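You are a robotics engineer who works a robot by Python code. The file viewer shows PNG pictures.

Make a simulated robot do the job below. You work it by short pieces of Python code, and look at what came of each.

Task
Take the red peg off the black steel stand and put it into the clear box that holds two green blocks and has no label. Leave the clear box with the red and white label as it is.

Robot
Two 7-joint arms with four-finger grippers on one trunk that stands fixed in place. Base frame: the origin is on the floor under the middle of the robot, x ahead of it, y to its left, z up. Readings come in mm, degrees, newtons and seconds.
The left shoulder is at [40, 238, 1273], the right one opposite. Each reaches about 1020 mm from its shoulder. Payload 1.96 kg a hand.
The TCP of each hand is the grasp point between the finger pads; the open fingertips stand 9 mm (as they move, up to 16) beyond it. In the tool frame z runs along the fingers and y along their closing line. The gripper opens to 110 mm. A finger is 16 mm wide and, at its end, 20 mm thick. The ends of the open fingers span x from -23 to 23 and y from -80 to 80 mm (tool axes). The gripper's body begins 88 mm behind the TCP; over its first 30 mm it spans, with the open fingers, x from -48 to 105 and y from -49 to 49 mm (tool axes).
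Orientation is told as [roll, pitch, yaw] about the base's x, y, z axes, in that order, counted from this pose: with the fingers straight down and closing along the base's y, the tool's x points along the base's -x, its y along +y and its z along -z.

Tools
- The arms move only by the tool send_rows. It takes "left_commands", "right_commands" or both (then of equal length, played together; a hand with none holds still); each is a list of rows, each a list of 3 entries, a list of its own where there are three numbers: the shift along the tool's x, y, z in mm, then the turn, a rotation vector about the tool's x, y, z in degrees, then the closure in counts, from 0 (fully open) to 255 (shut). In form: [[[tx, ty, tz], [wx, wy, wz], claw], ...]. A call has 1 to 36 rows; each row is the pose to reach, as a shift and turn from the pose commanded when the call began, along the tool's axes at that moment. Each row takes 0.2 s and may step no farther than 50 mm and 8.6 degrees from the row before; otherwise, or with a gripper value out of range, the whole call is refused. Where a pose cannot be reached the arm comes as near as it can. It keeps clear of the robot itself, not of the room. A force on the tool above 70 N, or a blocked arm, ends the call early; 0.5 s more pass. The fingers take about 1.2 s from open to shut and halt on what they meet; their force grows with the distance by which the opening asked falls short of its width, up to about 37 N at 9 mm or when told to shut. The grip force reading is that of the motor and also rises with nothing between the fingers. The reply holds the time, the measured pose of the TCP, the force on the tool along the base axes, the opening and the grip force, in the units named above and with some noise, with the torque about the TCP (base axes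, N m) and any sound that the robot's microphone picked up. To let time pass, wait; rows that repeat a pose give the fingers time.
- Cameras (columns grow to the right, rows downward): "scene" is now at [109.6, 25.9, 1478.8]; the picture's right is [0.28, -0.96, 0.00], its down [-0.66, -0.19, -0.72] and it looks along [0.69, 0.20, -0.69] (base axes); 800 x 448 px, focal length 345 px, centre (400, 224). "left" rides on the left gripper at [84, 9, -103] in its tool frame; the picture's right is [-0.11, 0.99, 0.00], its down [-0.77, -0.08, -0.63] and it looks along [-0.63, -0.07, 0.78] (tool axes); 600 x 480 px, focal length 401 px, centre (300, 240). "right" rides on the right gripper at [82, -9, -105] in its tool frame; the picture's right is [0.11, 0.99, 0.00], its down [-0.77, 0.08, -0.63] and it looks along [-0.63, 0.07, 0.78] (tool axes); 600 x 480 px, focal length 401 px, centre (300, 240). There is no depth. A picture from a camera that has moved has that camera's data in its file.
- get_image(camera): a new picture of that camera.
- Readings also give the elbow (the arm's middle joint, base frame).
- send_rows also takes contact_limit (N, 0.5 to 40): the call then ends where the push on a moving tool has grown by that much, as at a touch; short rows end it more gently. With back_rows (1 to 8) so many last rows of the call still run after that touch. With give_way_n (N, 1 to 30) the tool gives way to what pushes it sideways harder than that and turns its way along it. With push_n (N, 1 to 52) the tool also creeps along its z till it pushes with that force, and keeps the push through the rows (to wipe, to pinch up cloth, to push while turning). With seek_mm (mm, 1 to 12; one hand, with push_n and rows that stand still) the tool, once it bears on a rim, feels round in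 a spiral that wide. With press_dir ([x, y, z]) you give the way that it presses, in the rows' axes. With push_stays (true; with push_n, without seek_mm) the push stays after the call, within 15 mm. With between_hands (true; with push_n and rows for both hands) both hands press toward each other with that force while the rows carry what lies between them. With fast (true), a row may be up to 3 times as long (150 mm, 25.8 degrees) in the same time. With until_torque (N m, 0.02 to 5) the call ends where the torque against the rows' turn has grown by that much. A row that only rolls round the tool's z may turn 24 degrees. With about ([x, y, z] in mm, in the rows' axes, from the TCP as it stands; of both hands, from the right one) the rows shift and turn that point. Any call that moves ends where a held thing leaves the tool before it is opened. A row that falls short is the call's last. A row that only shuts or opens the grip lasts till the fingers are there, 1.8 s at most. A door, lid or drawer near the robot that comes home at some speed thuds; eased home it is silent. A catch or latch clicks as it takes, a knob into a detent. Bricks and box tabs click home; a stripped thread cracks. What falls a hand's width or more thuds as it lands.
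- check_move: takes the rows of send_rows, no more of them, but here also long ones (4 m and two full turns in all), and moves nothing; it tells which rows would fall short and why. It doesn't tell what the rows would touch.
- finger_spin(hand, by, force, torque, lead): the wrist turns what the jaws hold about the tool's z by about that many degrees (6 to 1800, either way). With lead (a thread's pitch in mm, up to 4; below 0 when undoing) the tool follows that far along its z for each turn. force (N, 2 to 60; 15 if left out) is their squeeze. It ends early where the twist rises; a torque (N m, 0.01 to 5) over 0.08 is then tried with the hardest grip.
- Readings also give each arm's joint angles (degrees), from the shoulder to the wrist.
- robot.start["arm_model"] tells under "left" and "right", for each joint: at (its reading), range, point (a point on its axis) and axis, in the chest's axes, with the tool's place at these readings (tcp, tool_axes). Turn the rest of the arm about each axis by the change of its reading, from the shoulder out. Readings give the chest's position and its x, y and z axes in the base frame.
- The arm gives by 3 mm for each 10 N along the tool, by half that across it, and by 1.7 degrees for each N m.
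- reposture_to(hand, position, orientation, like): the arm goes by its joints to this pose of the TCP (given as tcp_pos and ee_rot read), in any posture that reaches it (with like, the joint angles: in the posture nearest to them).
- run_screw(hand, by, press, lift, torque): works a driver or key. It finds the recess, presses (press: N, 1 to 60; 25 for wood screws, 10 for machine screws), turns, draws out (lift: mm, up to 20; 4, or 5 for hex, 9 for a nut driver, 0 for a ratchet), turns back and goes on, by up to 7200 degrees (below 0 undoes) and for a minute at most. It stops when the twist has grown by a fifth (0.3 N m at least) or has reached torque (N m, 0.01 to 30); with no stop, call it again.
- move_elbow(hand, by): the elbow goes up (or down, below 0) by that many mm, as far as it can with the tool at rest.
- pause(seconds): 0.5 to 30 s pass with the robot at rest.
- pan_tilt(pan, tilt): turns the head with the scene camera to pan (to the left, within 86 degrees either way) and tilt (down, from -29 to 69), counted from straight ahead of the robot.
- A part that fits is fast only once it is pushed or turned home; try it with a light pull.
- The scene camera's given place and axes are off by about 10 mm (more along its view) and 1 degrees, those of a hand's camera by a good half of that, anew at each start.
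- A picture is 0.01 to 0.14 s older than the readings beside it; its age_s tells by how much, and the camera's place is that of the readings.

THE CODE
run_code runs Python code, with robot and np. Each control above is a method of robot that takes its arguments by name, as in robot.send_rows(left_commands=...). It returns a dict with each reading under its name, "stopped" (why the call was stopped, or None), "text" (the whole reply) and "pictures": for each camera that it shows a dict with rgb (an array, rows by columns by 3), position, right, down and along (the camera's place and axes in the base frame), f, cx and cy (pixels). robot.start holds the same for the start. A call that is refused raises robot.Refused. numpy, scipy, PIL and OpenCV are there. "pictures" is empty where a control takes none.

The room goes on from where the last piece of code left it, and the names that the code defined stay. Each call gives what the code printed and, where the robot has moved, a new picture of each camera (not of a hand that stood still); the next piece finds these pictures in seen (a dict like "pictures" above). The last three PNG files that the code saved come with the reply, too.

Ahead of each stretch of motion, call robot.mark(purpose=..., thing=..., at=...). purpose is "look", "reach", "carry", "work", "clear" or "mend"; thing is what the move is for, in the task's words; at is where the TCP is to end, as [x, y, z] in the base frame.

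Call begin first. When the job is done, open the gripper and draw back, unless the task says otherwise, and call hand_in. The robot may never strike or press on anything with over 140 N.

Request:
begin()

```text
The code runs in /workdir/runs/start0.
t: 0.0
left_tcp_pos: [313.3, 185.9, 1336.5]
left_ee_rot: [-0.1, 0.2, 12.5]
left_contact_force: [0.6, -0.4, -0.2]
left_wrist_torque: [0.0, 0.01, 0.01]
left_grip_width: 110.1
left_gripper_force: 0.0
left_joint angles: [116.5, 41.4, -64.3, 129.9, -95.8, 135.6, -118.1]
left_elbow: [347.6, 509.6, 1442.3]
right_tcp_pos: [351.7, -101.0, 1288.3]
right_ee_rot: [0.1, 0.0, 12.3]
right_contact_force: [-0.2, 0.5, 0.0]
right_wrist_torque: [0.0, 0.02, 0.01]
right_grip_width: 109.9
right_gripper_force: 0.0
right_joint angles: [115.8, 30.9, -75.0, 127.1, -96.2, 120.5, -131.8]
right_elbow: [393.7, -436.5, 1454.3]
chest position: [0.4, 0.0, 1272.5]
chest axes: [[1.0, 0.0, 0.0], [0.0, 1.0, 0.0], [0.0, 0.0, 1.0]]
head pan, tilt: [16.2, 43.7]
at 0 s; pictures: scene, right, left
```

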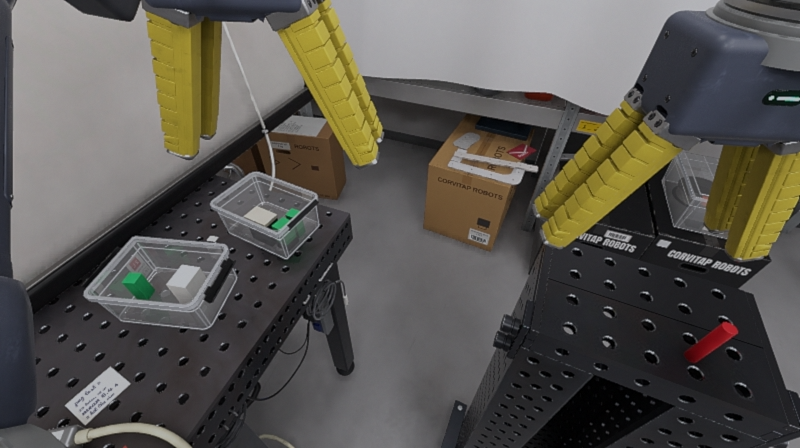

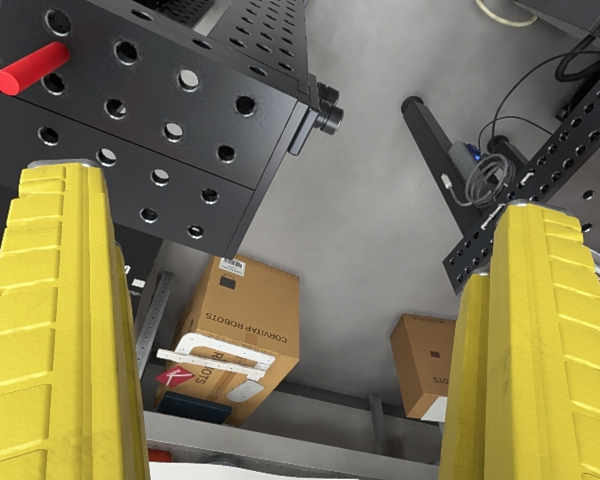

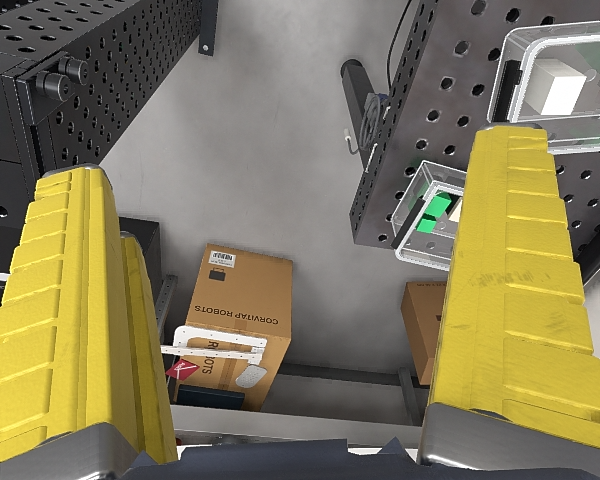

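```python
from PIL import Image
import numpy as np
S=robot.start
print(S.keys())
P=S['pictures']
for k,v in P.items():
    print(k,{a:(b if a!='rgb' else b.shape) for a,b in v.items()})
print(S['arm_model'])
def crop(p,box,s,name):
    im=Image.fromarray(p['rgb'].astype(np.uint8)).crop(box)
    im=im.resize((int(im.width*s),int(im.height*s)),Image.LANCZOS); im.save(name)
crop(P['scene'],(60,150,360,350),4,'a.png')
crop(P['scene'],(50,350,150,440),8,'b.png')
crop(P['left'],(370,0,600,290),4,'c.png')
```

```text
dict_keys(['stopped', 'text', 't', 'left_tcp_pos', 'left_ee_rot', 'left_contact_force', 'left_wrist_torque', 'left_grip_width', 'left_gripper_force', 'left_joint angles', 'left_elbow', 'right_tcp_pos', 'right_ee_rot', 'right_contact_force', 'right_wrist_torque', 'right_grip_width', 'right_gripper_force', 'right_joint angles', 'right_elbow', 'chest position', 'chest axes', 'head pan, tilt', 'pictures', 'arm_model'])
scene {'position': array([ 109.6,   25.9, 1478.8]), 'right': array([ 0.2782, -0.9605,  0.    ]), 'down': array([-0.6634, -0.1922, -0.7232]), 'along': array([ 0.6946,  0.2012, -0.6906]), 'f': 344.6, 'cx': 400.0, 'cy': 224.0, 'age_s': 0.114, 'rgb': (448, 800, 3)}
right {'position': array([ 273. , -127.6, 1393.9]), 'right': array([-3.139e-01,  9.495e-01,  8.000e-04]), 'down': array([0.738 , 0.2435, 0.6293]), 'along': array([ 0.5972,  0.1981, -0.7771]), 'f': 401.3, 'cx': 300.0, 'cy': 240.0, 'age_s': 0.116, 'rgb': (480, 600, 3)}
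left {'position': array([ 230.2,  177.1, 1438.9]), 'right': array([-0.1125,  0.9937, -0.0025]), 'down': array([0.7722, 0.0891, 0.6292]), 'along': array([ 0.6254,  0.0689, -0.7773]), 'f': 401.3, 'cx': 300.0, 'cy': 240.0, 'age_s': 0.142, 'rgb': (480, 600, 3)}
{'left': {'at': [116.5, 41.37, -64.29, 129.86, -95.83, 135.57, -118.09], 'range': [[-66.0, 170.0], [-23.0, 147.0], [-147.0, 147.0], [2.0, 144.0], [-164.0, 164.0], [-164.0, 164.0], [-172.0, 172.0]], 'point': [[40.0, 161.1, 0.0], [40.0, 238.3, 0.0], [129.2, 326.1, 44.4], [348.4, 508.4, 169.8], [354.0, 407.3, 223.7], [314.3, 187.1, 290.9], [314.3, 187.0, 235.9]], 'axis': [[0.0, -1.0, 0.0], [-0.4462, 0.0, 0.895], [-0.6716, -0.6609, -0.3348], [0.6586, -0.3255, -0.6785], [0.1698, 0.9426, -0.2874], [0.6586, 0.5639, 0.4983], [0.0011, 0.002, 1.0]], 'slides': [False, False, False, False, False, False, False], 'tcp': [314.1, 186.6, 63.0], 'tool_axes': [[-0.9765, -0.2157, 0.0015], [-0.2157, 0.9765, -0.0017], [-0.0011, -0.002, -1.0]]}, 'right': {'at': [115.78, 30.87, -75.02, 127.14, -96.2, 120.52, -131.81], 'range': [[-66.0, 170.0], [-23.0, 147.0], [-147.0, 147.0], [2.0, 144.0], [-164.0, 164.0], [-164.0, 164.0], [-172.0, 172.0]], 'point': [[40.0, -161.1, 0.0], [40.0, -238.3, 0.0], [142.6, -306.4, 49.6], [393.1, -437.9, 180.0], [398.1, -328.2, 213.3], [351.3, -101.5, 244.1], [351.3, -101.4, 189.1]], 'axis': [[0.0, -1.0, 0.0], [0.4349, 0.0, -0.9005], [0.7729, -0.5131, 0.3733], [-0.5395, -0.2218, 0.8122], [-0.2004, 0.9708, 0.132], [-0.7538, 0.4275, -0.499], [-0.0008, 0.0013, -1.0]], 'slides': [False, False, False, False, False, False, False], 'tcp': [351.1, -101.2, 16.3], 'tool_axes': [[-0.9771, -0.2127, 0.0005], [-0.2127, 0.9771, 0.0014], [-0.0008, 0.0013, -1.0]]}}
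at 0 s; pictures: a.png, b.png, c.png
```

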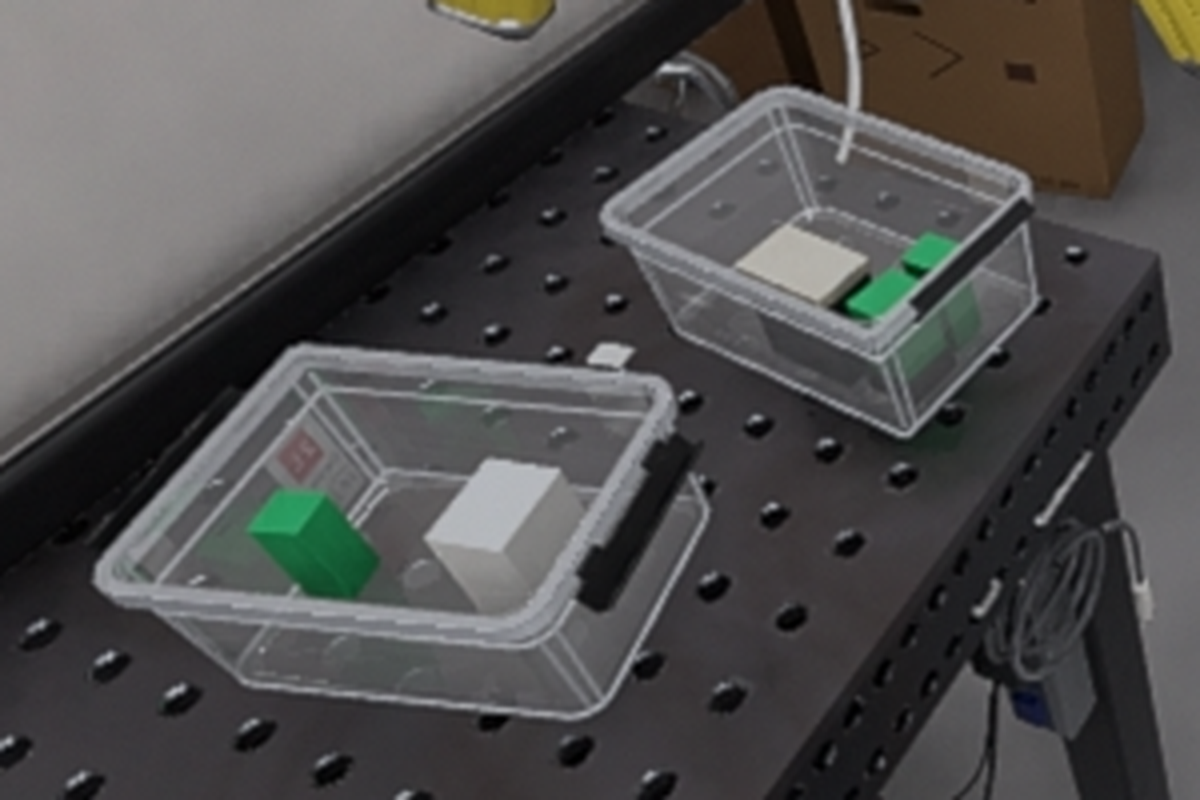

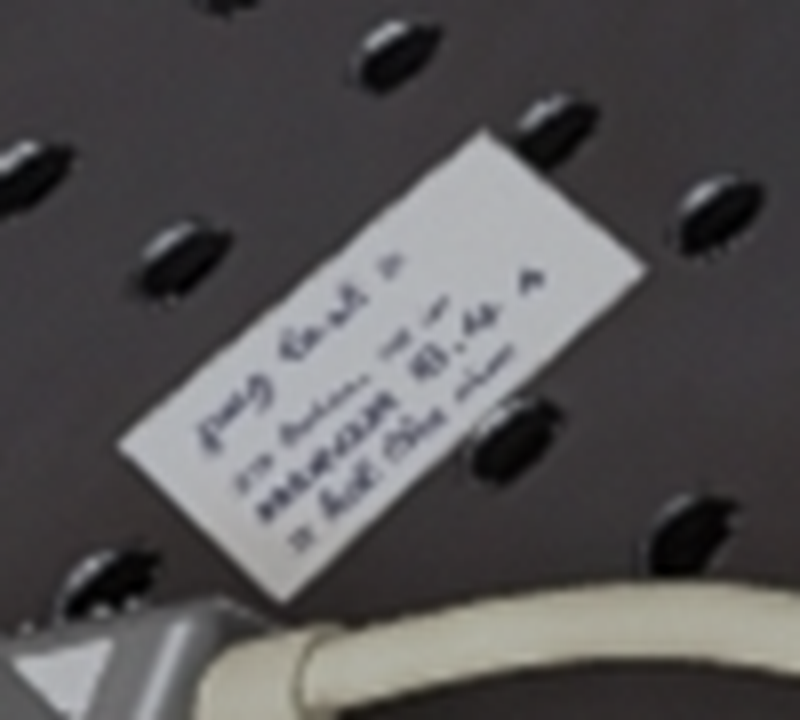

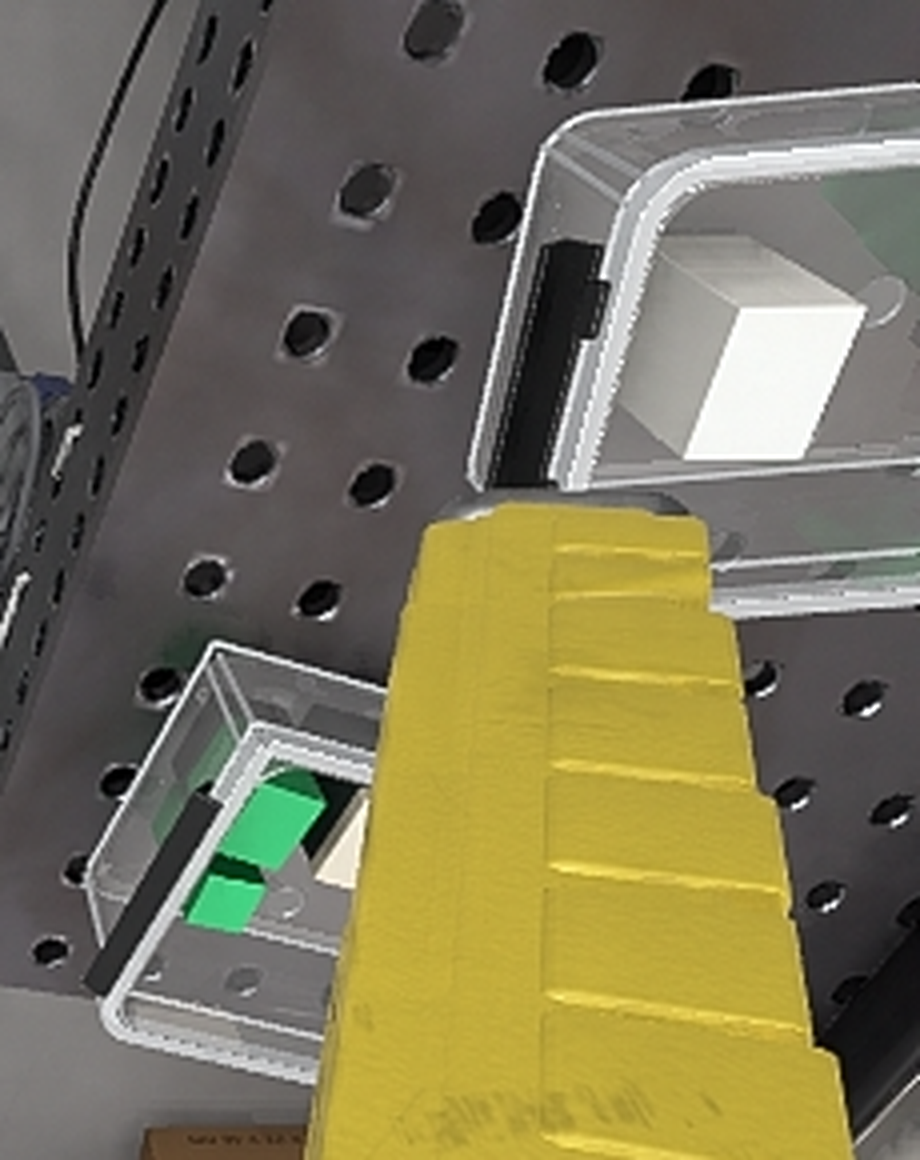

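```python
crop(P['scene'],(500,130,800,448),3.5,'a.png')
crop(P['right'],(0,0,350,280),3.5,'b.png')
crop(P['scene'],(190,0,400,290),4,'c.png')
```

```text
at 0 s; pictures: a.png, b.png, c.png
```

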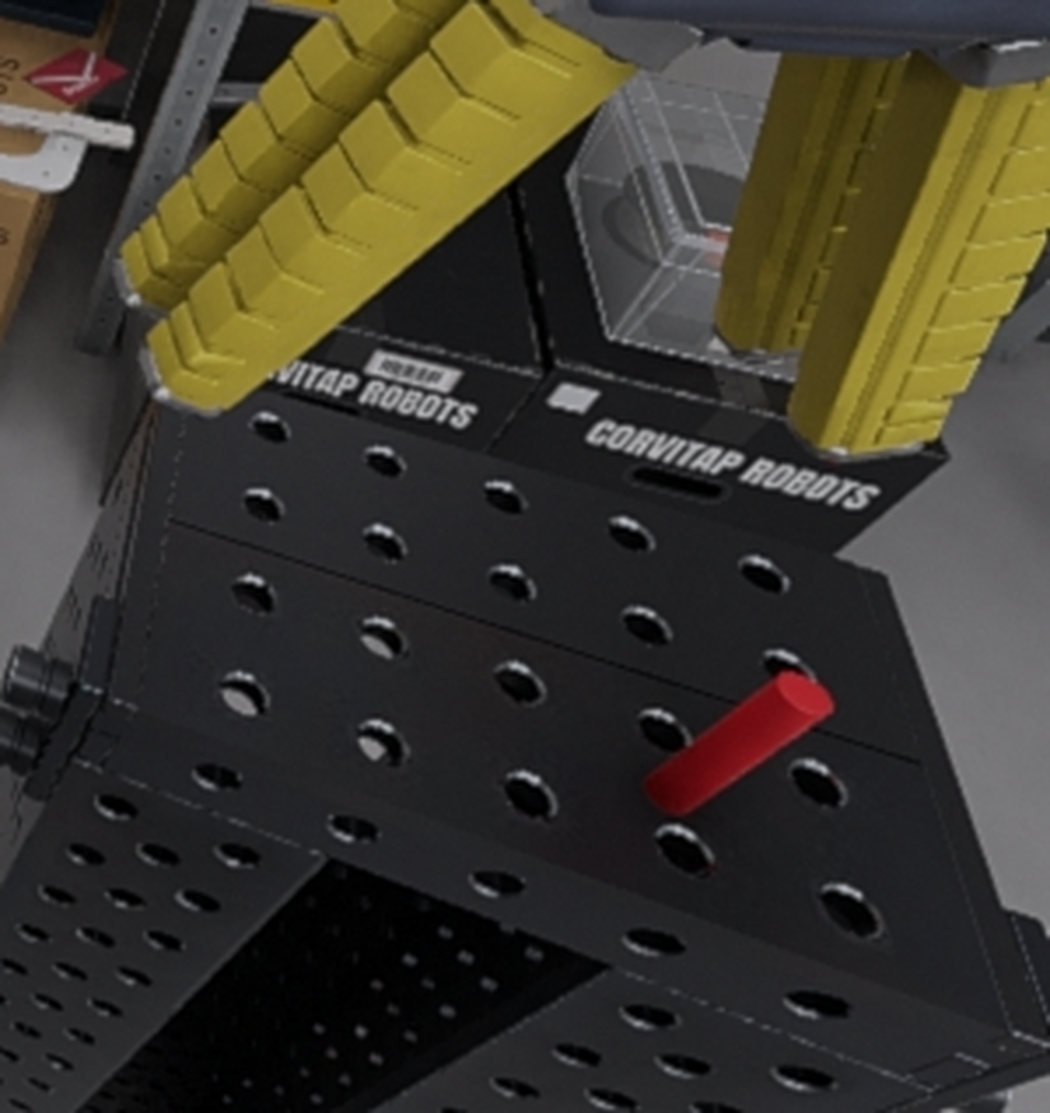

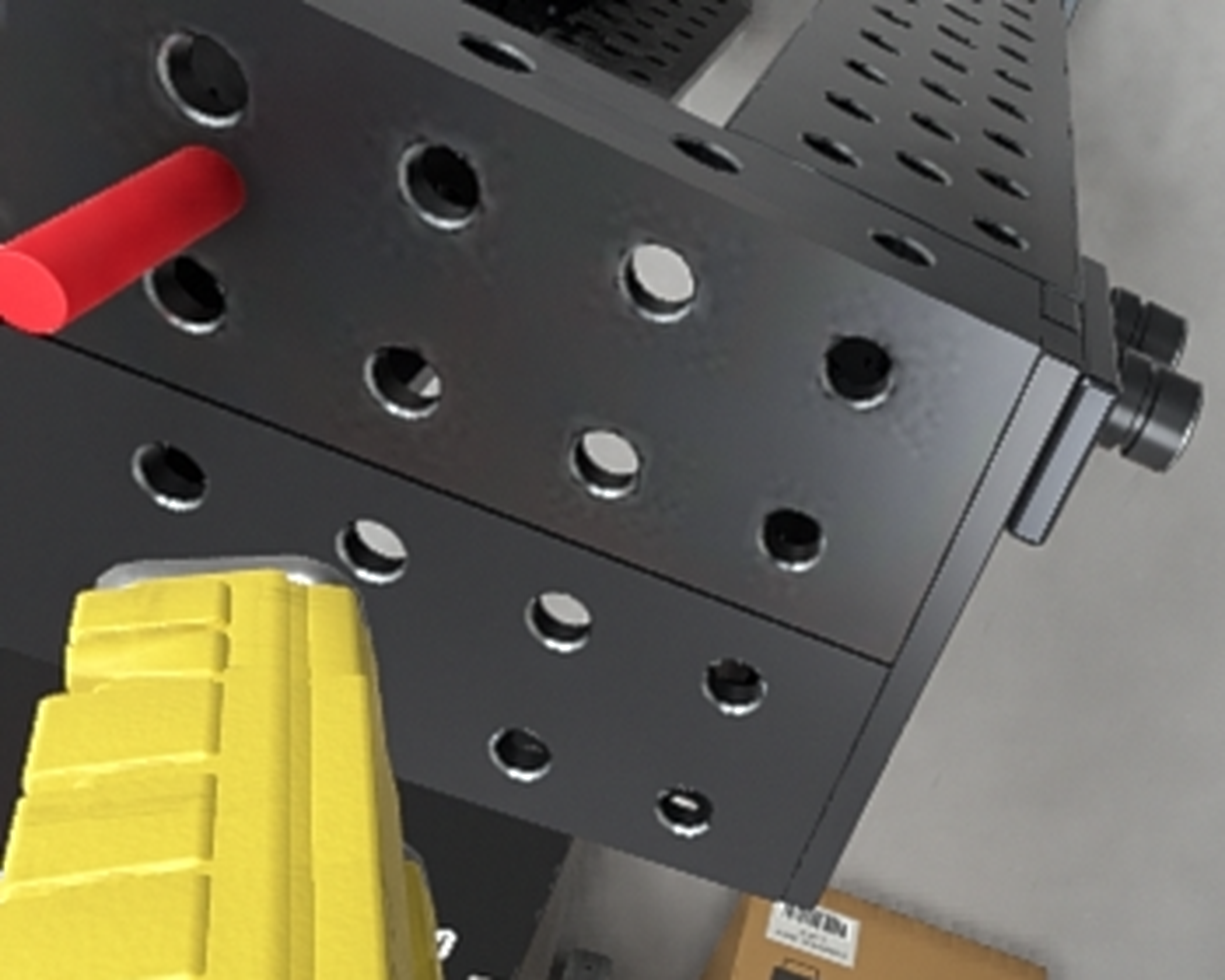

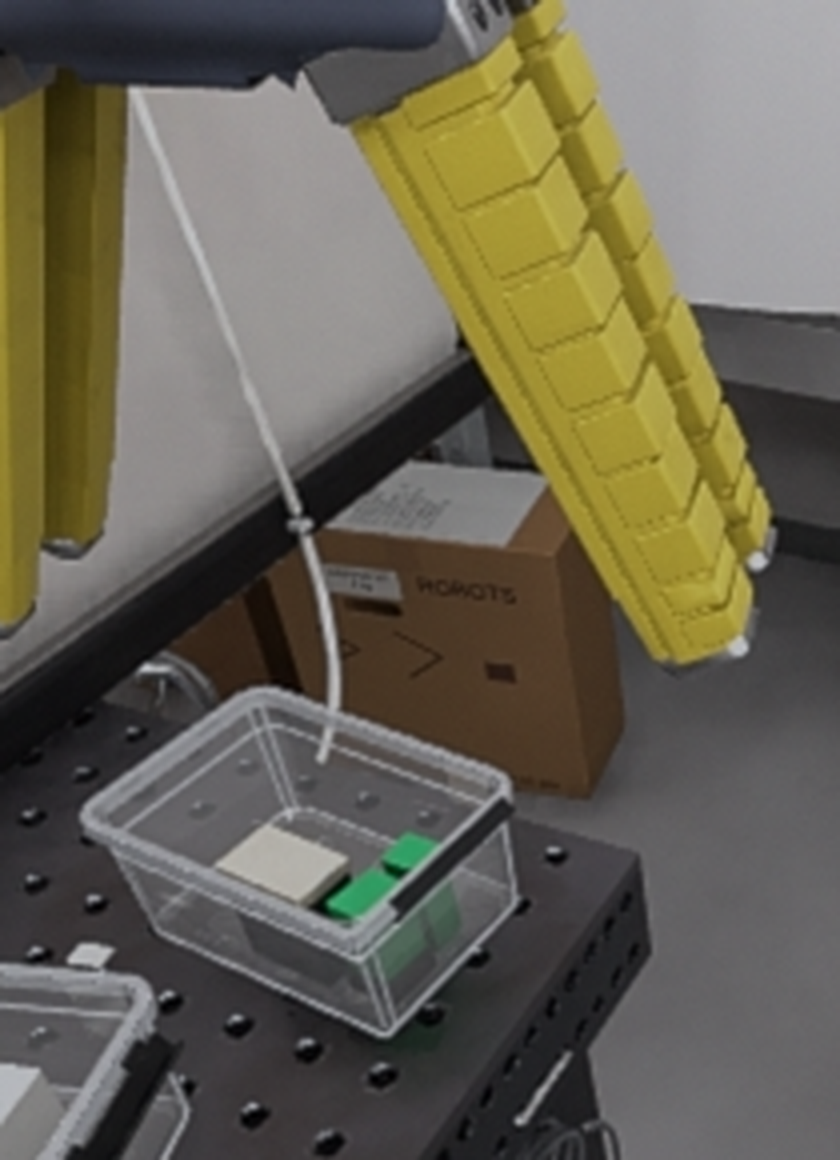

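```python
np.set_printoptions(precision=1,suppress=True)
def ray(p,u,v):
    d=p['along']+p['right']*(u-p['cx'])/p['f']+p['down']*(v-p['cy'])/p['f']
    return np.array(p['position'],float),d/np.linalg.norm(d)
def tri(*obs):
    A=np.zeros((3,3));b=np.zeros(3);R=[]
    for p,u,v in obs:
        o,d=ray(p,u,v);M=np.eye(3)-np.outer(d,d);A+=M;b+=M@o;R.append((o,M))
    x=np.linalg.solve(A,b)
    return x,[round(float(np.linalg.norm(M@(x-o))),1) for o,M in R]
def onz(p,u,v,z):
    o,d=ray(p,u,v);return o+d*(z-o[2])/d[2]
def proj(p,X):
    d=np.array(X,float)-p['position'];z=d@p['along']
    return np.array([p['cx']+p['f']*(d@p['right'])/z,p['cy']+p['f']*(d@p['down'])/z])
sc=[[(243,692),(381,741),(530,794),(684,849)],[(253,593),(382,636),(519,682),(664,729)],[(263,504),(384,542),(512,582),(646,625)],[(271,428),(385,461)]]
rc=[[(858,372),(659,281),(441,184),(203,78)],[(791,539),(606,461),(404,380),(186,292)],[(735,686),(560,620),(373,550),(170,475)],[(684,811),(520,753)]]
for a,b in zip(sc,rc):
    for s,r in zip(a,b):
        print(tri((P['scene'],500+s[0]/3.5,130+s[1]/3.5),(P['right'],r[0]/3.5,r[1]/3.5)))
    print()
print('peg top',tri((P['scene'],500+805/3.5,130+695/3.5),(P['right'],24/3.5,292/3.5)))
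print('peg base',tri((P['scene'],500+672/3.5,130+790/3.5),(P['right'],205/3.5,185/3.5)))
# box
def sa(u,v): return (P['scene'],60+u/4,150+v/4)
def lc(u,v): return (P['left'],370+u/4,v/4)
print('rim near right',tri(sa(875,345),lc(255,730)))
print('rim far right',tri(sa(1028,182),lc(105,1030)))
print('bottom near right',tri(sa(905,436),lc(215,645)))
print('bottom far right',tri(sa(1037,305),lc(88,880)))
print('green far',tri(sa(932,250),lc(225,902)))
print('table corner',tri(sa(1158,254),(P['left'],355,244)))
print('hole',tri(sa(1075,254),lc(50,951)))
print('hole',tri(sa(903,475),lc(205,578)))
print('hole',tri(sa(848,542),lc(253,461)))
print('hole',tri(sa(791,616),lc(307,334)))
print('hole',tri(sa(727,697),lc(365,192)))
print('white top',tri(sa(428,538),lc(865,308)),tri(sa(503,552),lc(742,307)),tri(sa(560,468),lc(685,458)),tri(sa(487,460),lc(803,458)))
```

```text
(array([ 413.5, -132.2, 1042. ]), [0.1, 0.1])
(array([ 408.3, -183.9, 1038.7]), [0.2, 0.2])
(array([ 403.5, -237.2, 1034.5]), [0.3, 0.3])
(array([ 400. , -292.3, 1027.9]), [1.2, 1.2])

(array([ 464.3, -139.1, 1042.1]), [0.4, 0.4])
(array([ 459.2, -190.6, 1038.8]), [0.2, 0.2])
(array([ 456.7, -244.8, 1032.2]), [0.2, 0.2])
(array([ 453.5, -299.9, 1026.8]), [0.4, 0.4])

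(array([ 513.2, -145.1, 1045.9]), [1.0, 1.0])
(array([ 510.3, -197.1, 1040.8]), [1.0, 1.0])
(array([ 508. , -250.7, 1034.9]), [0.9, 0.9])
(array([ 509.6, -309.1, 1023.4]), [0.6, 0.6])

(array([ 563.1, -152.1, 1046.4]), [1.4, 1.4])
(array([ 560.1, -203.6, 1042.3]), [1.3, 1.3])

peg top (array([ 428.9, -299.6, 1096.8]), [0.7, 0.7])
peg base (array([ 423.2, -292.5, 1030.5]), [0.3, 0.3])
rim near right (array([ 448.6,  347.8, 1049.5]), [5.2, 5.2])
rim far right (array([ 570.4,  337.1, 1044.6]), [7.9, 7.9])
bottom near right (array([462.4, 360.6, 969.9]), [4.5, 4.5])
bottom far right (array([570. , 347. , 958.6]), [7.2, 7.2])
green far (array([ 515. ,  360.3, 1042.7]), [7.4, 7.4])
table corner (array([627.8, 302.1, 954.5]), [9.3, 9.3])
hole (array([591.6, 333.2, 978.5]), [9.3, 9.3])
hole (array([440.4, 349.9, 969.7]), [5.1, 5.1])
hole (array([400.9, 353.9, 968.9]), [3.6, 3.6])
hole (array([364. , 360.6, 961.9]), [2.6, 2.6])
hole (array([325.1, 366.1, 957.3]), [1.2, 1.2])
white top (array([ 318.9,  462.9, 1040.9]), [0.6, 0.6]) (array([ 324. ,  436.8, 1034.6]), [0.3, 0.3]) (array([ 357.7,  432.5, 1047.5]), [1.0, 1.0]) (array([ 353.6,  462.4, 1047.7]), [0.1, 0.1])
at 0 s; pictures: none, as the robot has not moved
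```

```python
import cv2
def avg(cam,n=6):
    L=[robot.get_image(camera=cam)['pictures'][cam] for _ in range(n)]
    p=dict(L[-1]); p['rgb']=np.mean([l['rgb'].astype(float) for l in L],0)
    for k in ['position','right','down','along']: p[k]=np.mean([l[k] for l in L],0)
    return p
A={c:avg(c) for c in ['scene','left','right']}
def crop(p,box,s,name,g=1.0):
    a=(255*(np.clip(p['rgb'],0,255)/255.)**g).astype(np.uint8)
    im=Image.fromarray(a).crop(box)
    im=im.resize((int(im.width*s),int(im.height*s)),Image.BICUBIC); im.save(name)
crop(A['scene'],(0,100,400,448),3.5,'a.png',0.7)
crop(A['left'],(0,0,600,480),2.2,'b.png',0.8)
crop(A['right'],(0,0,600,480),2.2,'c.png',0.8)
for c in A: print(c,A[c]['position'],A[c]['along']*100)
```

```text
scene [ 109.6   25.9 1478.8] [ 69.5  20.1 -69.1]
left [ 230.2  177.1 1438.9] [ 62.5   6.9 -77.7]
right [ 273.  -127.6 1393.9] [ 59.7  19.8 -77.7]
at 0 s; pictures: a.png, b.png, c.png
```

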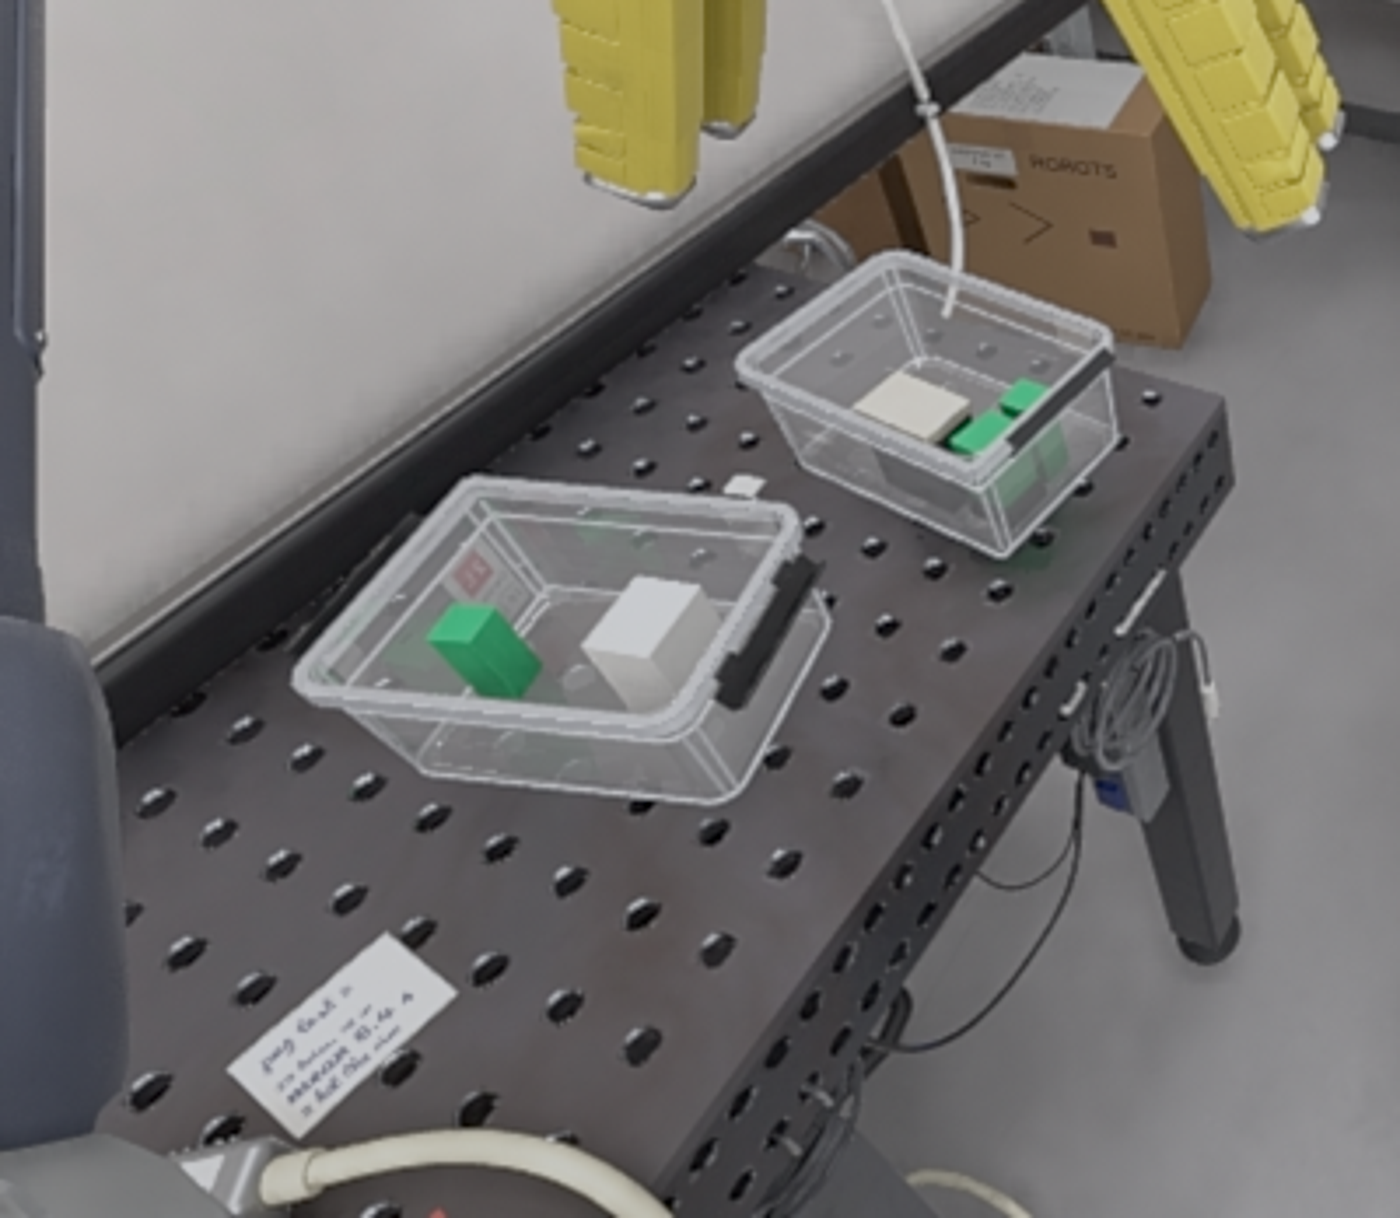

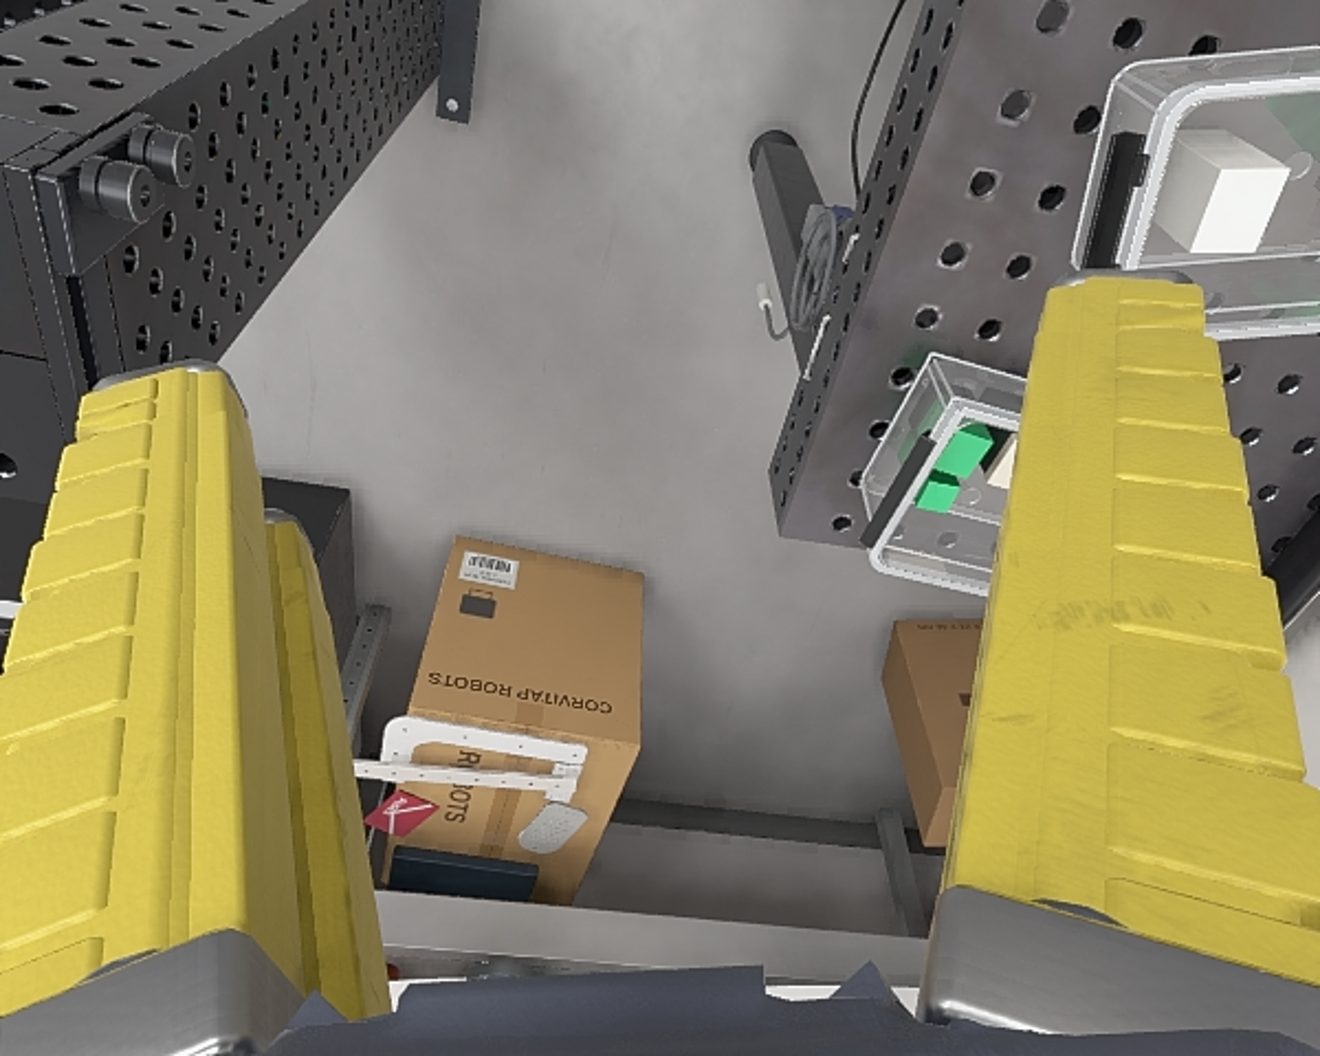

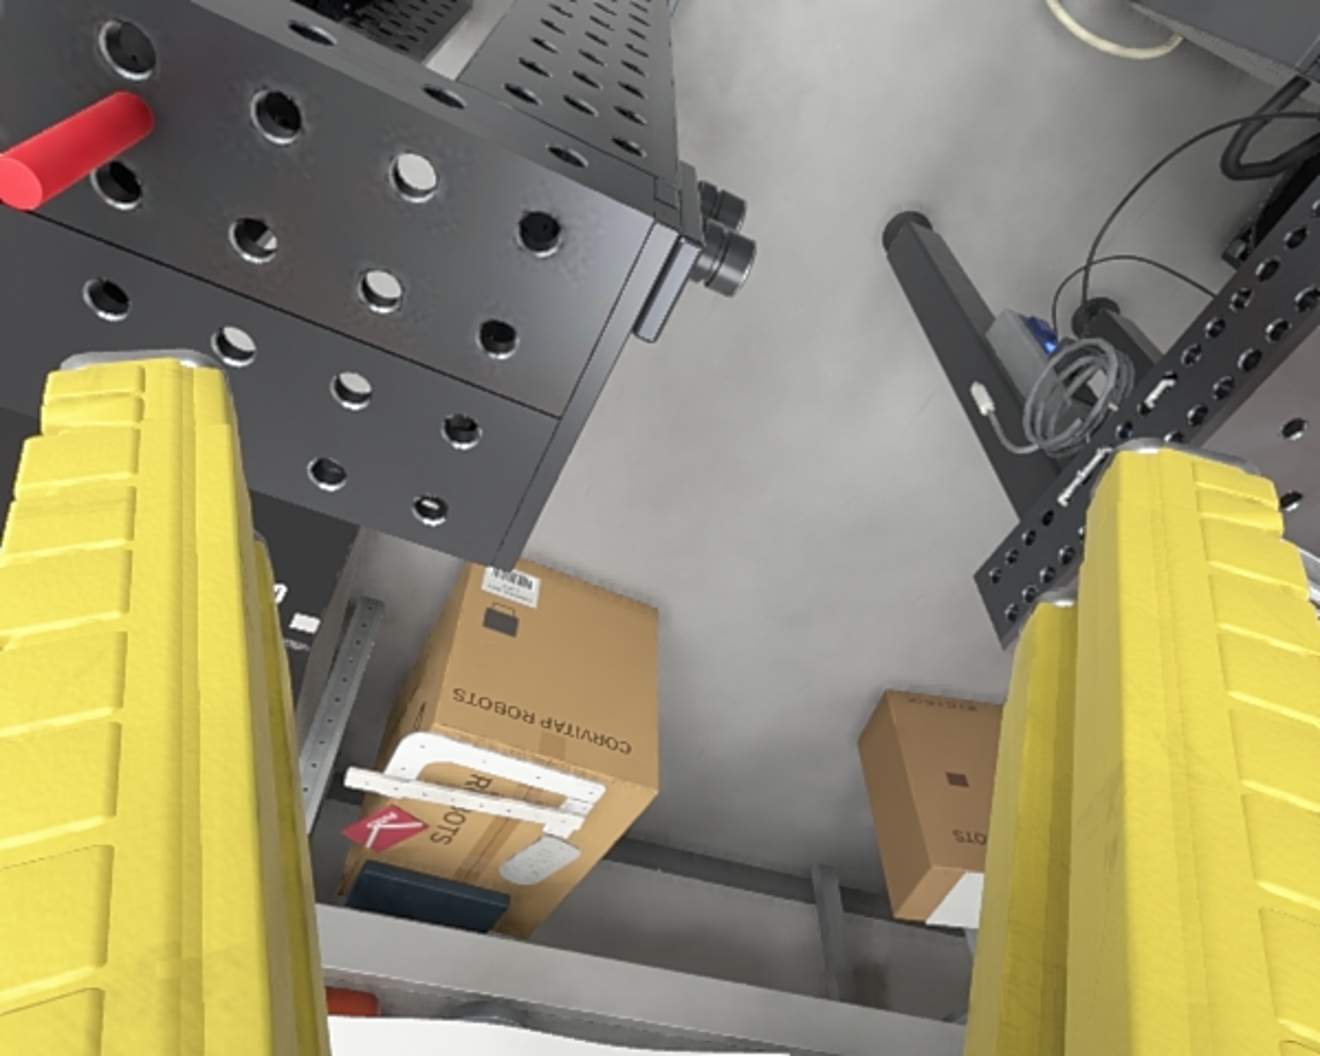

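```python
crop(A['scene'],(400,90,600,270),6,'a.png',0.7)
crop(A['scene'],(420,230,800,448),3.5,'b.png',0.6)
```

```text
at 0 s; pictures: a.png, b.png
```

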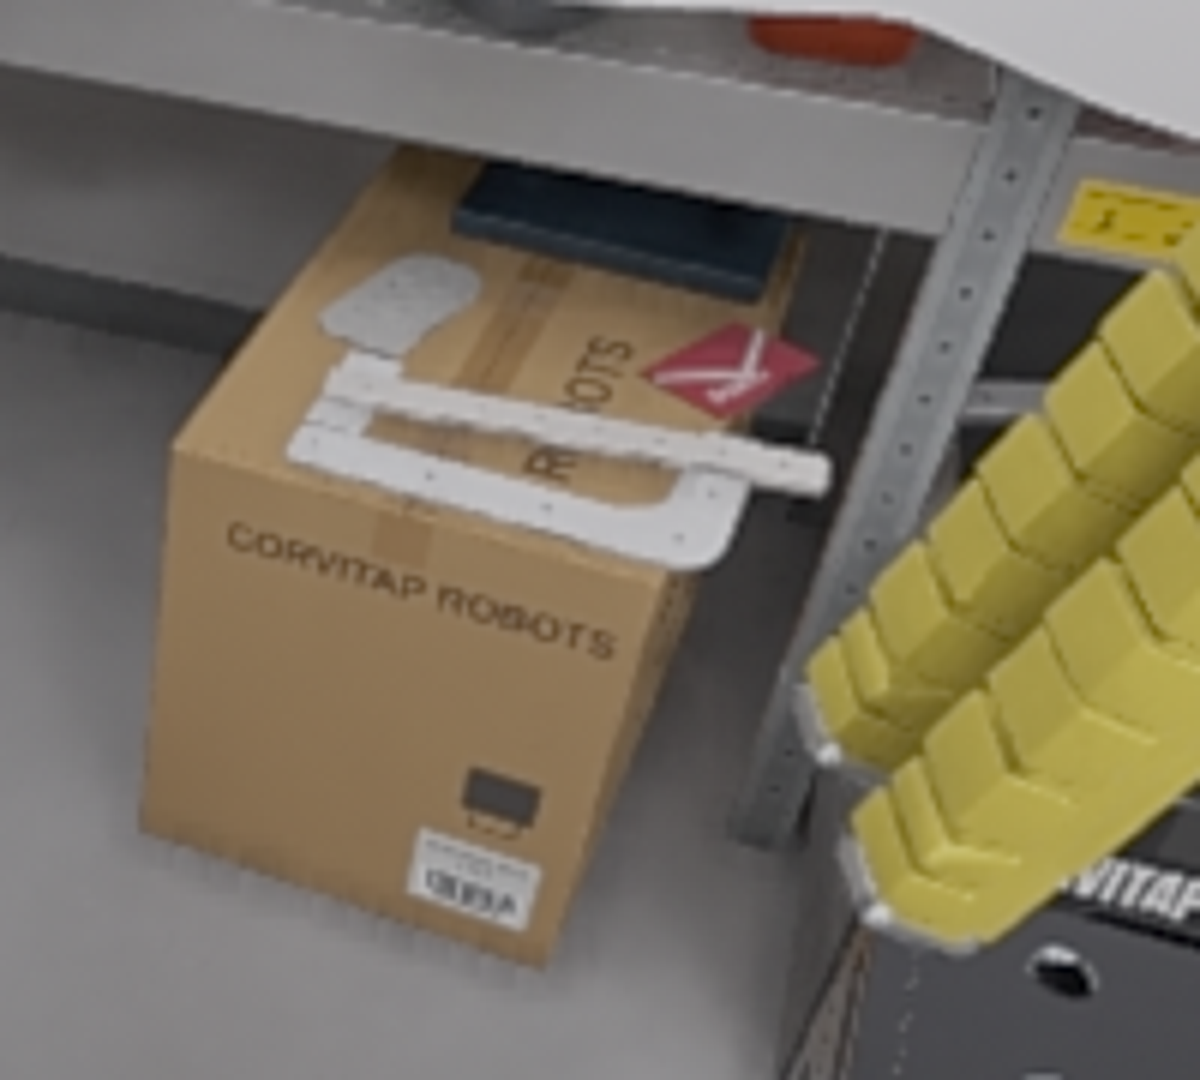

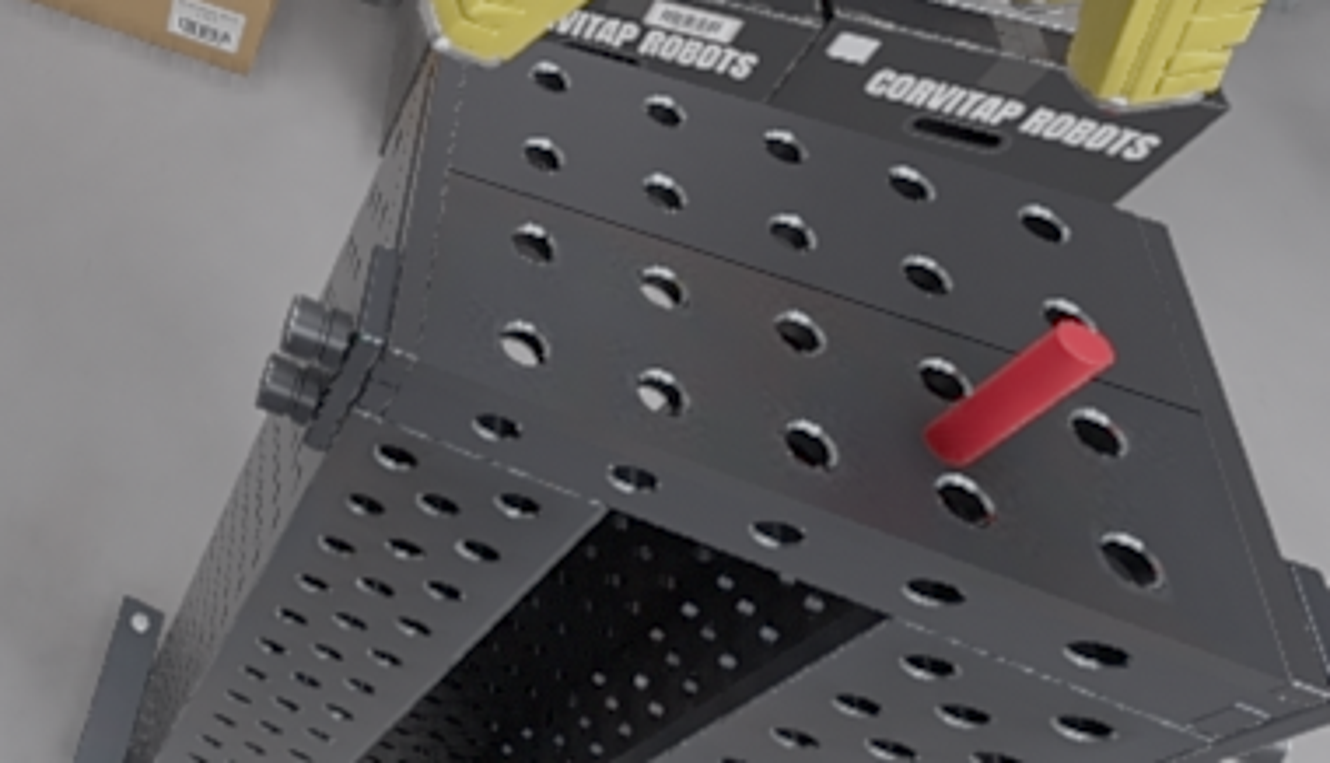

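```python
from scipy.optimize import least_squares
from scipy.spatial.transform import Rotation as Ro
s6=lambda u,v:('scene',400+u/6,90+v/6)
s3=lambda u,v:('scene',u/3.5,100+v/3.5)
sb=lambda u,v:('scene',420+u/3.5,230+v/3.5)
sd=lambda u,v:('scene',500+u/3.5,130+v/3.5)
L2=lambda u,v:('left',u/2.2,v/2.2)
R2=lambda u,v:('right',u/2.2,v/2.2)
free={
'c_flb':([s6(140,830),L2(646,573),R2(659,608)],0),
'c_frb':([s6(546,967),L2(457,534)],0),
'c_flt':([s6(173,447),L2(640,745),R2(658,789)],None),
'c_sq':([s6(502,797),L2(477,605),R2(500,622)],None),
'bar':([s6(828,474),R2(347,777)],None),
'dia':([s6(640,375),L2(439,807),R2(428,826)],None),
'l_b':([s3(1180,347),L2(896,620),R2(888,690)],0),
'l_sq':([s3(1102,238),R2(957,779)],None),
't_top':([s3(1223,396),L2(779,535),R2(1004,649)],None),
't_bot':([s3(1235,485),L2(768,472),R2(974,577)],None),
'bolt':([sb(140,622),L2(452,105)],None),
'w1':([s3(584,646),L2(1290,169)],None),
'w2':([s3(650,658),L2(1222,168)],None),
'w3':([s3(700,584),L2(1190,252)],None),
'w4':([s3(636,577),L2(1256,252)],None),
'seam':([sb(449,170),R2(560,417)],None),
}
stand=[]
sc=[[(243,692),(381,741),(530,794),(684,849),(850,909)],[(253,593),(382,636),(519,682),(664,729),(818,782)],[(263,504),(384,542),(512,582),(646,625)],[(271,428),(385,461),(504,496),(631,534),(764,573)]]
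for i,a in enumerate(sc):
    for j,s in enumerate(a): stand.append((i,j,sd(*s)))
for i,a in enumerate(rc):
    for j,s in enumerate(a): stand.append((i,j,('right',s[0]/3.5,s[1]/3.5)))
tab=[]
for j,d in {0:{0:(1151,397),4:(1000,591),5:(952,650),6:(902,714),7:(846,784),8:(783,863),9:(716,949),10:(642,1045)},
 1:{4:(934,567),5:(888,625),6:(834,687),8:(712,831),9:(642,913),10:(565,1005),11:(477,1109)},
 2:{4:(874,546),9:(569,880),10:(489,968),11:(398,1068)},3:{9:(499,847),10:(417,932)},
 4:{9:(431,816),10:(348,898),11:(254,989),12:(149,1091)},5:{9:(367,786),10:(281,863),11:(185,951)},6:{9:(304,756),10:(218,831)},7:{9:(244,728),10:(155,801)}}.items():
    for i,s in d.items(): tab.append((i,j,s3(*s)))
for j,d in {0:{0:(841,523),3:(902,377),4:(927,318),5:(953,254),6:(983,183),7:(1015,105),8:(1052,16)},1:{4:(989,329),5:(1018,266),6:(1051,197),7:(1087,120),8:(1128,34)}}.items():
    for i,s in d.items(): tab.append((i,j,L2(*s)))
cams=['scene','left','right']
def adj(p,q):
    M=np.array([p['right'],p['down'],p['along']]).T
    M2=M@Ro.from_rotvec(np.radians(q[3:6])).as_matrix()
    r=dict(p); r['position']=p['position']+M@q[:3]; r['right'],r['down'],r['along']=M2.T; r['k']=q[6]; r['f']=p['f']*(1+q[7]); return r
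def proj(p,X):
    d=np.array(X,float)-p['position'];z=d@p['along']
    x=(d@p['right'])/z;y=(d@p['down'])/z;s=1+p.get('k',0)*(x*x+y*y)
    return np.array([p['cx']+p['f']*x*s,p['cy']+p['f']*y*s])
def ray(p,u,v):
    xd=(u-p['cx'])/p['f'];yd=(v-p['cy'])/p['f'];x,y=xd,yd
    for _ in range(20):
        s=1+p.get('k',0)*(x*x+y*y);x=xd/s;y=yd/s
    d=p['along']+p['right']*x+p['down']*y
    return np.array(p['position'],float),d/np.linalg.norm(d)
def grid(g,i,j,sx,sy):
    a=np.radians(g[3]);ex=np.array([np.cos(a),np.sin(a),0]);ey=np.array([-np.sin(a),np.cos(a),0])
    return g[:3]+g[4]*(sx*i*ex+sy*j*ey)
names=list(free)
def res(x,ks=0.05,gs=5):
    C={c:adj(A[c],x[8*n:8*n+8]) for n,c in enumerate(cams)}
    r=[]
    for n,c in enumerate(cams):
        s=1 if c=='scene' else .6
        r+=list(x[8*n:8*n+8]/np.array([6*s,6*s,10*s,.6*s,.6*s,.6*s,ks,0.005]))
    g1=x[24:29];g2=x[29:34]
    r+=[(g1[4]-50)/gs,(g2[4]-50)/gs]
    for i,j,(c,u,v) in stand: r+=list((proj(C[c],grid(g1,i,j,1,-1))-[u,v])/.5)
    for i,j,(c,u,v) in tab: r+=list((proj(C[c],grid(g2,i,j,-1,1))-[u,v])/.5)
    for n,k in enumerate(names):
        X=x[34+3*n:37+3*n]
        for c,u,v in free[k][0]: r+=list((proj(C[c],X)-[u,v])/.7)
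        if free[k][1] is not None: r.append((X[2]-free[k][1])/3)
    return np.array(r)
x0=np.r_[np.zeros(24),413,-132,1042,-7,50,650,380,880,-7,50,np.concatenate([tri(*[(A[c],u,v) for c,u,v in free[k][0]])[0] for k in names])]
np.set_printoptions(precision=3,suppress=True)
for ks,gs in [(1e-4,5),(0.05,5),(0.05,0.05)]:
    o=least_squares(res,x0,args=(ks,gs),x_scale='jac');x=o.x
    sdv=np.sqrt(np.diag(np.linalg.inv(o.jac.T@o.jac)))
    print('cost',o.cost*2,len(o.fun)-len(x));print(x[:24].reshape(3,8));print(x[24:34].reshape(2,5));print(sdv[24:34].reshape(2,5))
np.set_printoptions(precision=1,suppress=True)
for n,k in enumerate(names): print(k,x[34+3*n:37+3*n])
```

```text
cost 61.817343978873105 179
[[-2.005 -0.903  3.769 -1.19   0.177 -1.086  0.     0.001]
 [-0.512  6.42  -5.655 -0.464  0.195  0.204 -0.    -0.001]
 [ 0.544 -6.78   5.018  0.088  0.054 -0.011 -0.     0.001]]
[[ 404.834 -131.939 1048.398   -6.976   49.704]
 [ 691.574  387.083  858.019   -4.403   48.86 ]]
[[4.237 3.276 6.525 0.247 0.742]
 [7.713 5.589 8.728 0.245 0.684]]
cost 60.93375513822297 179
[[-1.635 -1.698  2.603 -1.291  0.158 -1.072  0.002  0.001]
 [-0.34   6.21  -5.142 -0.393  0.181  0.22  -0.001 -0.001]
 [ 0.502 -6.867  4.996  0.158  0.073 -0.019 -0.     0.001]]
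[[ 403.717 -132.034 1049.744   -6.938   49.463]
 [ 689.99   386.417  858.427   -4.469   48.758]]
[[4.397 3.283 6.845 0.253 0.781]
 [7.965 5.694 9.084 0.258 0.696]]
cost 64.12260863463239 179
[[-1.177 -0.472  0.228 -1.231  0.127 -1.112  0.002  0.001]
 [ 2.436  7.423 -5.431 -0.402  0.146  0.222  0.    -0.002]
 [-1.891 -7.714  3.958  0.102  0.122 -0.027 -0.001  0.001]]
[[ 404.842 -134.369 1046.59    -6.914   50.   ]
 [ 702.361  394.558  844.377   -4.415   49.994]]
[[3.379 2.842 4.077 0.252 0.05 ]
 [3.889 3.375 4.41  0.255 0.05 ]]
c_flb [1544.5  294.8   -0.4]
c_frb [1480.4 -116.2   -0. ]
c_flt [1550.1  292.9  456.8]
c_sq [1485.8  -40.6  200.8]
bar [1626.7 -230.7  493.9]
dia [1773.5  -77.   467.2]
l_b [1628.8  891.8    0.2]
l_sq [1625.1 1009.1  224.8]
t_top [721.2 343.  843.2]
t_bot [720.3 342.  747.7]
bolt [613.4 -88.9  21.9]
w1 [355.4 565.7 915.9]
w2 [359.2 525.4 916.4]
w3 [406.9 527.3 923.3]
w4 [405.8 575.2 913. ]
seam [ 483.1 -106.2 1046.5]
at 0 s; pictures: none, as the robot has not moved
```

```python
C={c:adj(A[c],x[8*n:8*n+8]) for n,c in enumerate(cams)}
xba=x.copy()
ZS=x[26];ZT=x[31]
crop(A['scene'],(200,160,330,270),10,'a.png',0.8)
crop(A['left'],(380,150,480,280),9,'b.png',0.9)
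im1=Image.fromarray(A['scene']['rgb'].astype(np.uint8)).crop((670,310,750,375)).resize((800,650),Image.BICUBIC)
im2=Image.fromarray(A['right']['rgb'].astype(np.uint8)).crop((0,35,80,100)).resize((800,650),Image.BICUBIC)
w=Image.new('RGB',(1600,650));w.paste(im1,(0,0));w.paste(im2,(800,0));w.save('c.png')
print('peg top',tri((C['scene'],500+805/3.5,130+695/3.5),(C['right'],24/3.5,292/3.5)))
print('peg base',tri((C['scene'],500+672/3.5,130+790/3.5),(C['right'],205/3.5,185/3.5)))
```

```text
peg top (array([ 410.1, -284.5, 1118.7]), [0.5, 0.5])
peg base (array([ 408. , -282.6, 1050.1]), [0.3, 0.3])
at 0 s; pictures: a.png, b.png, c.png
```

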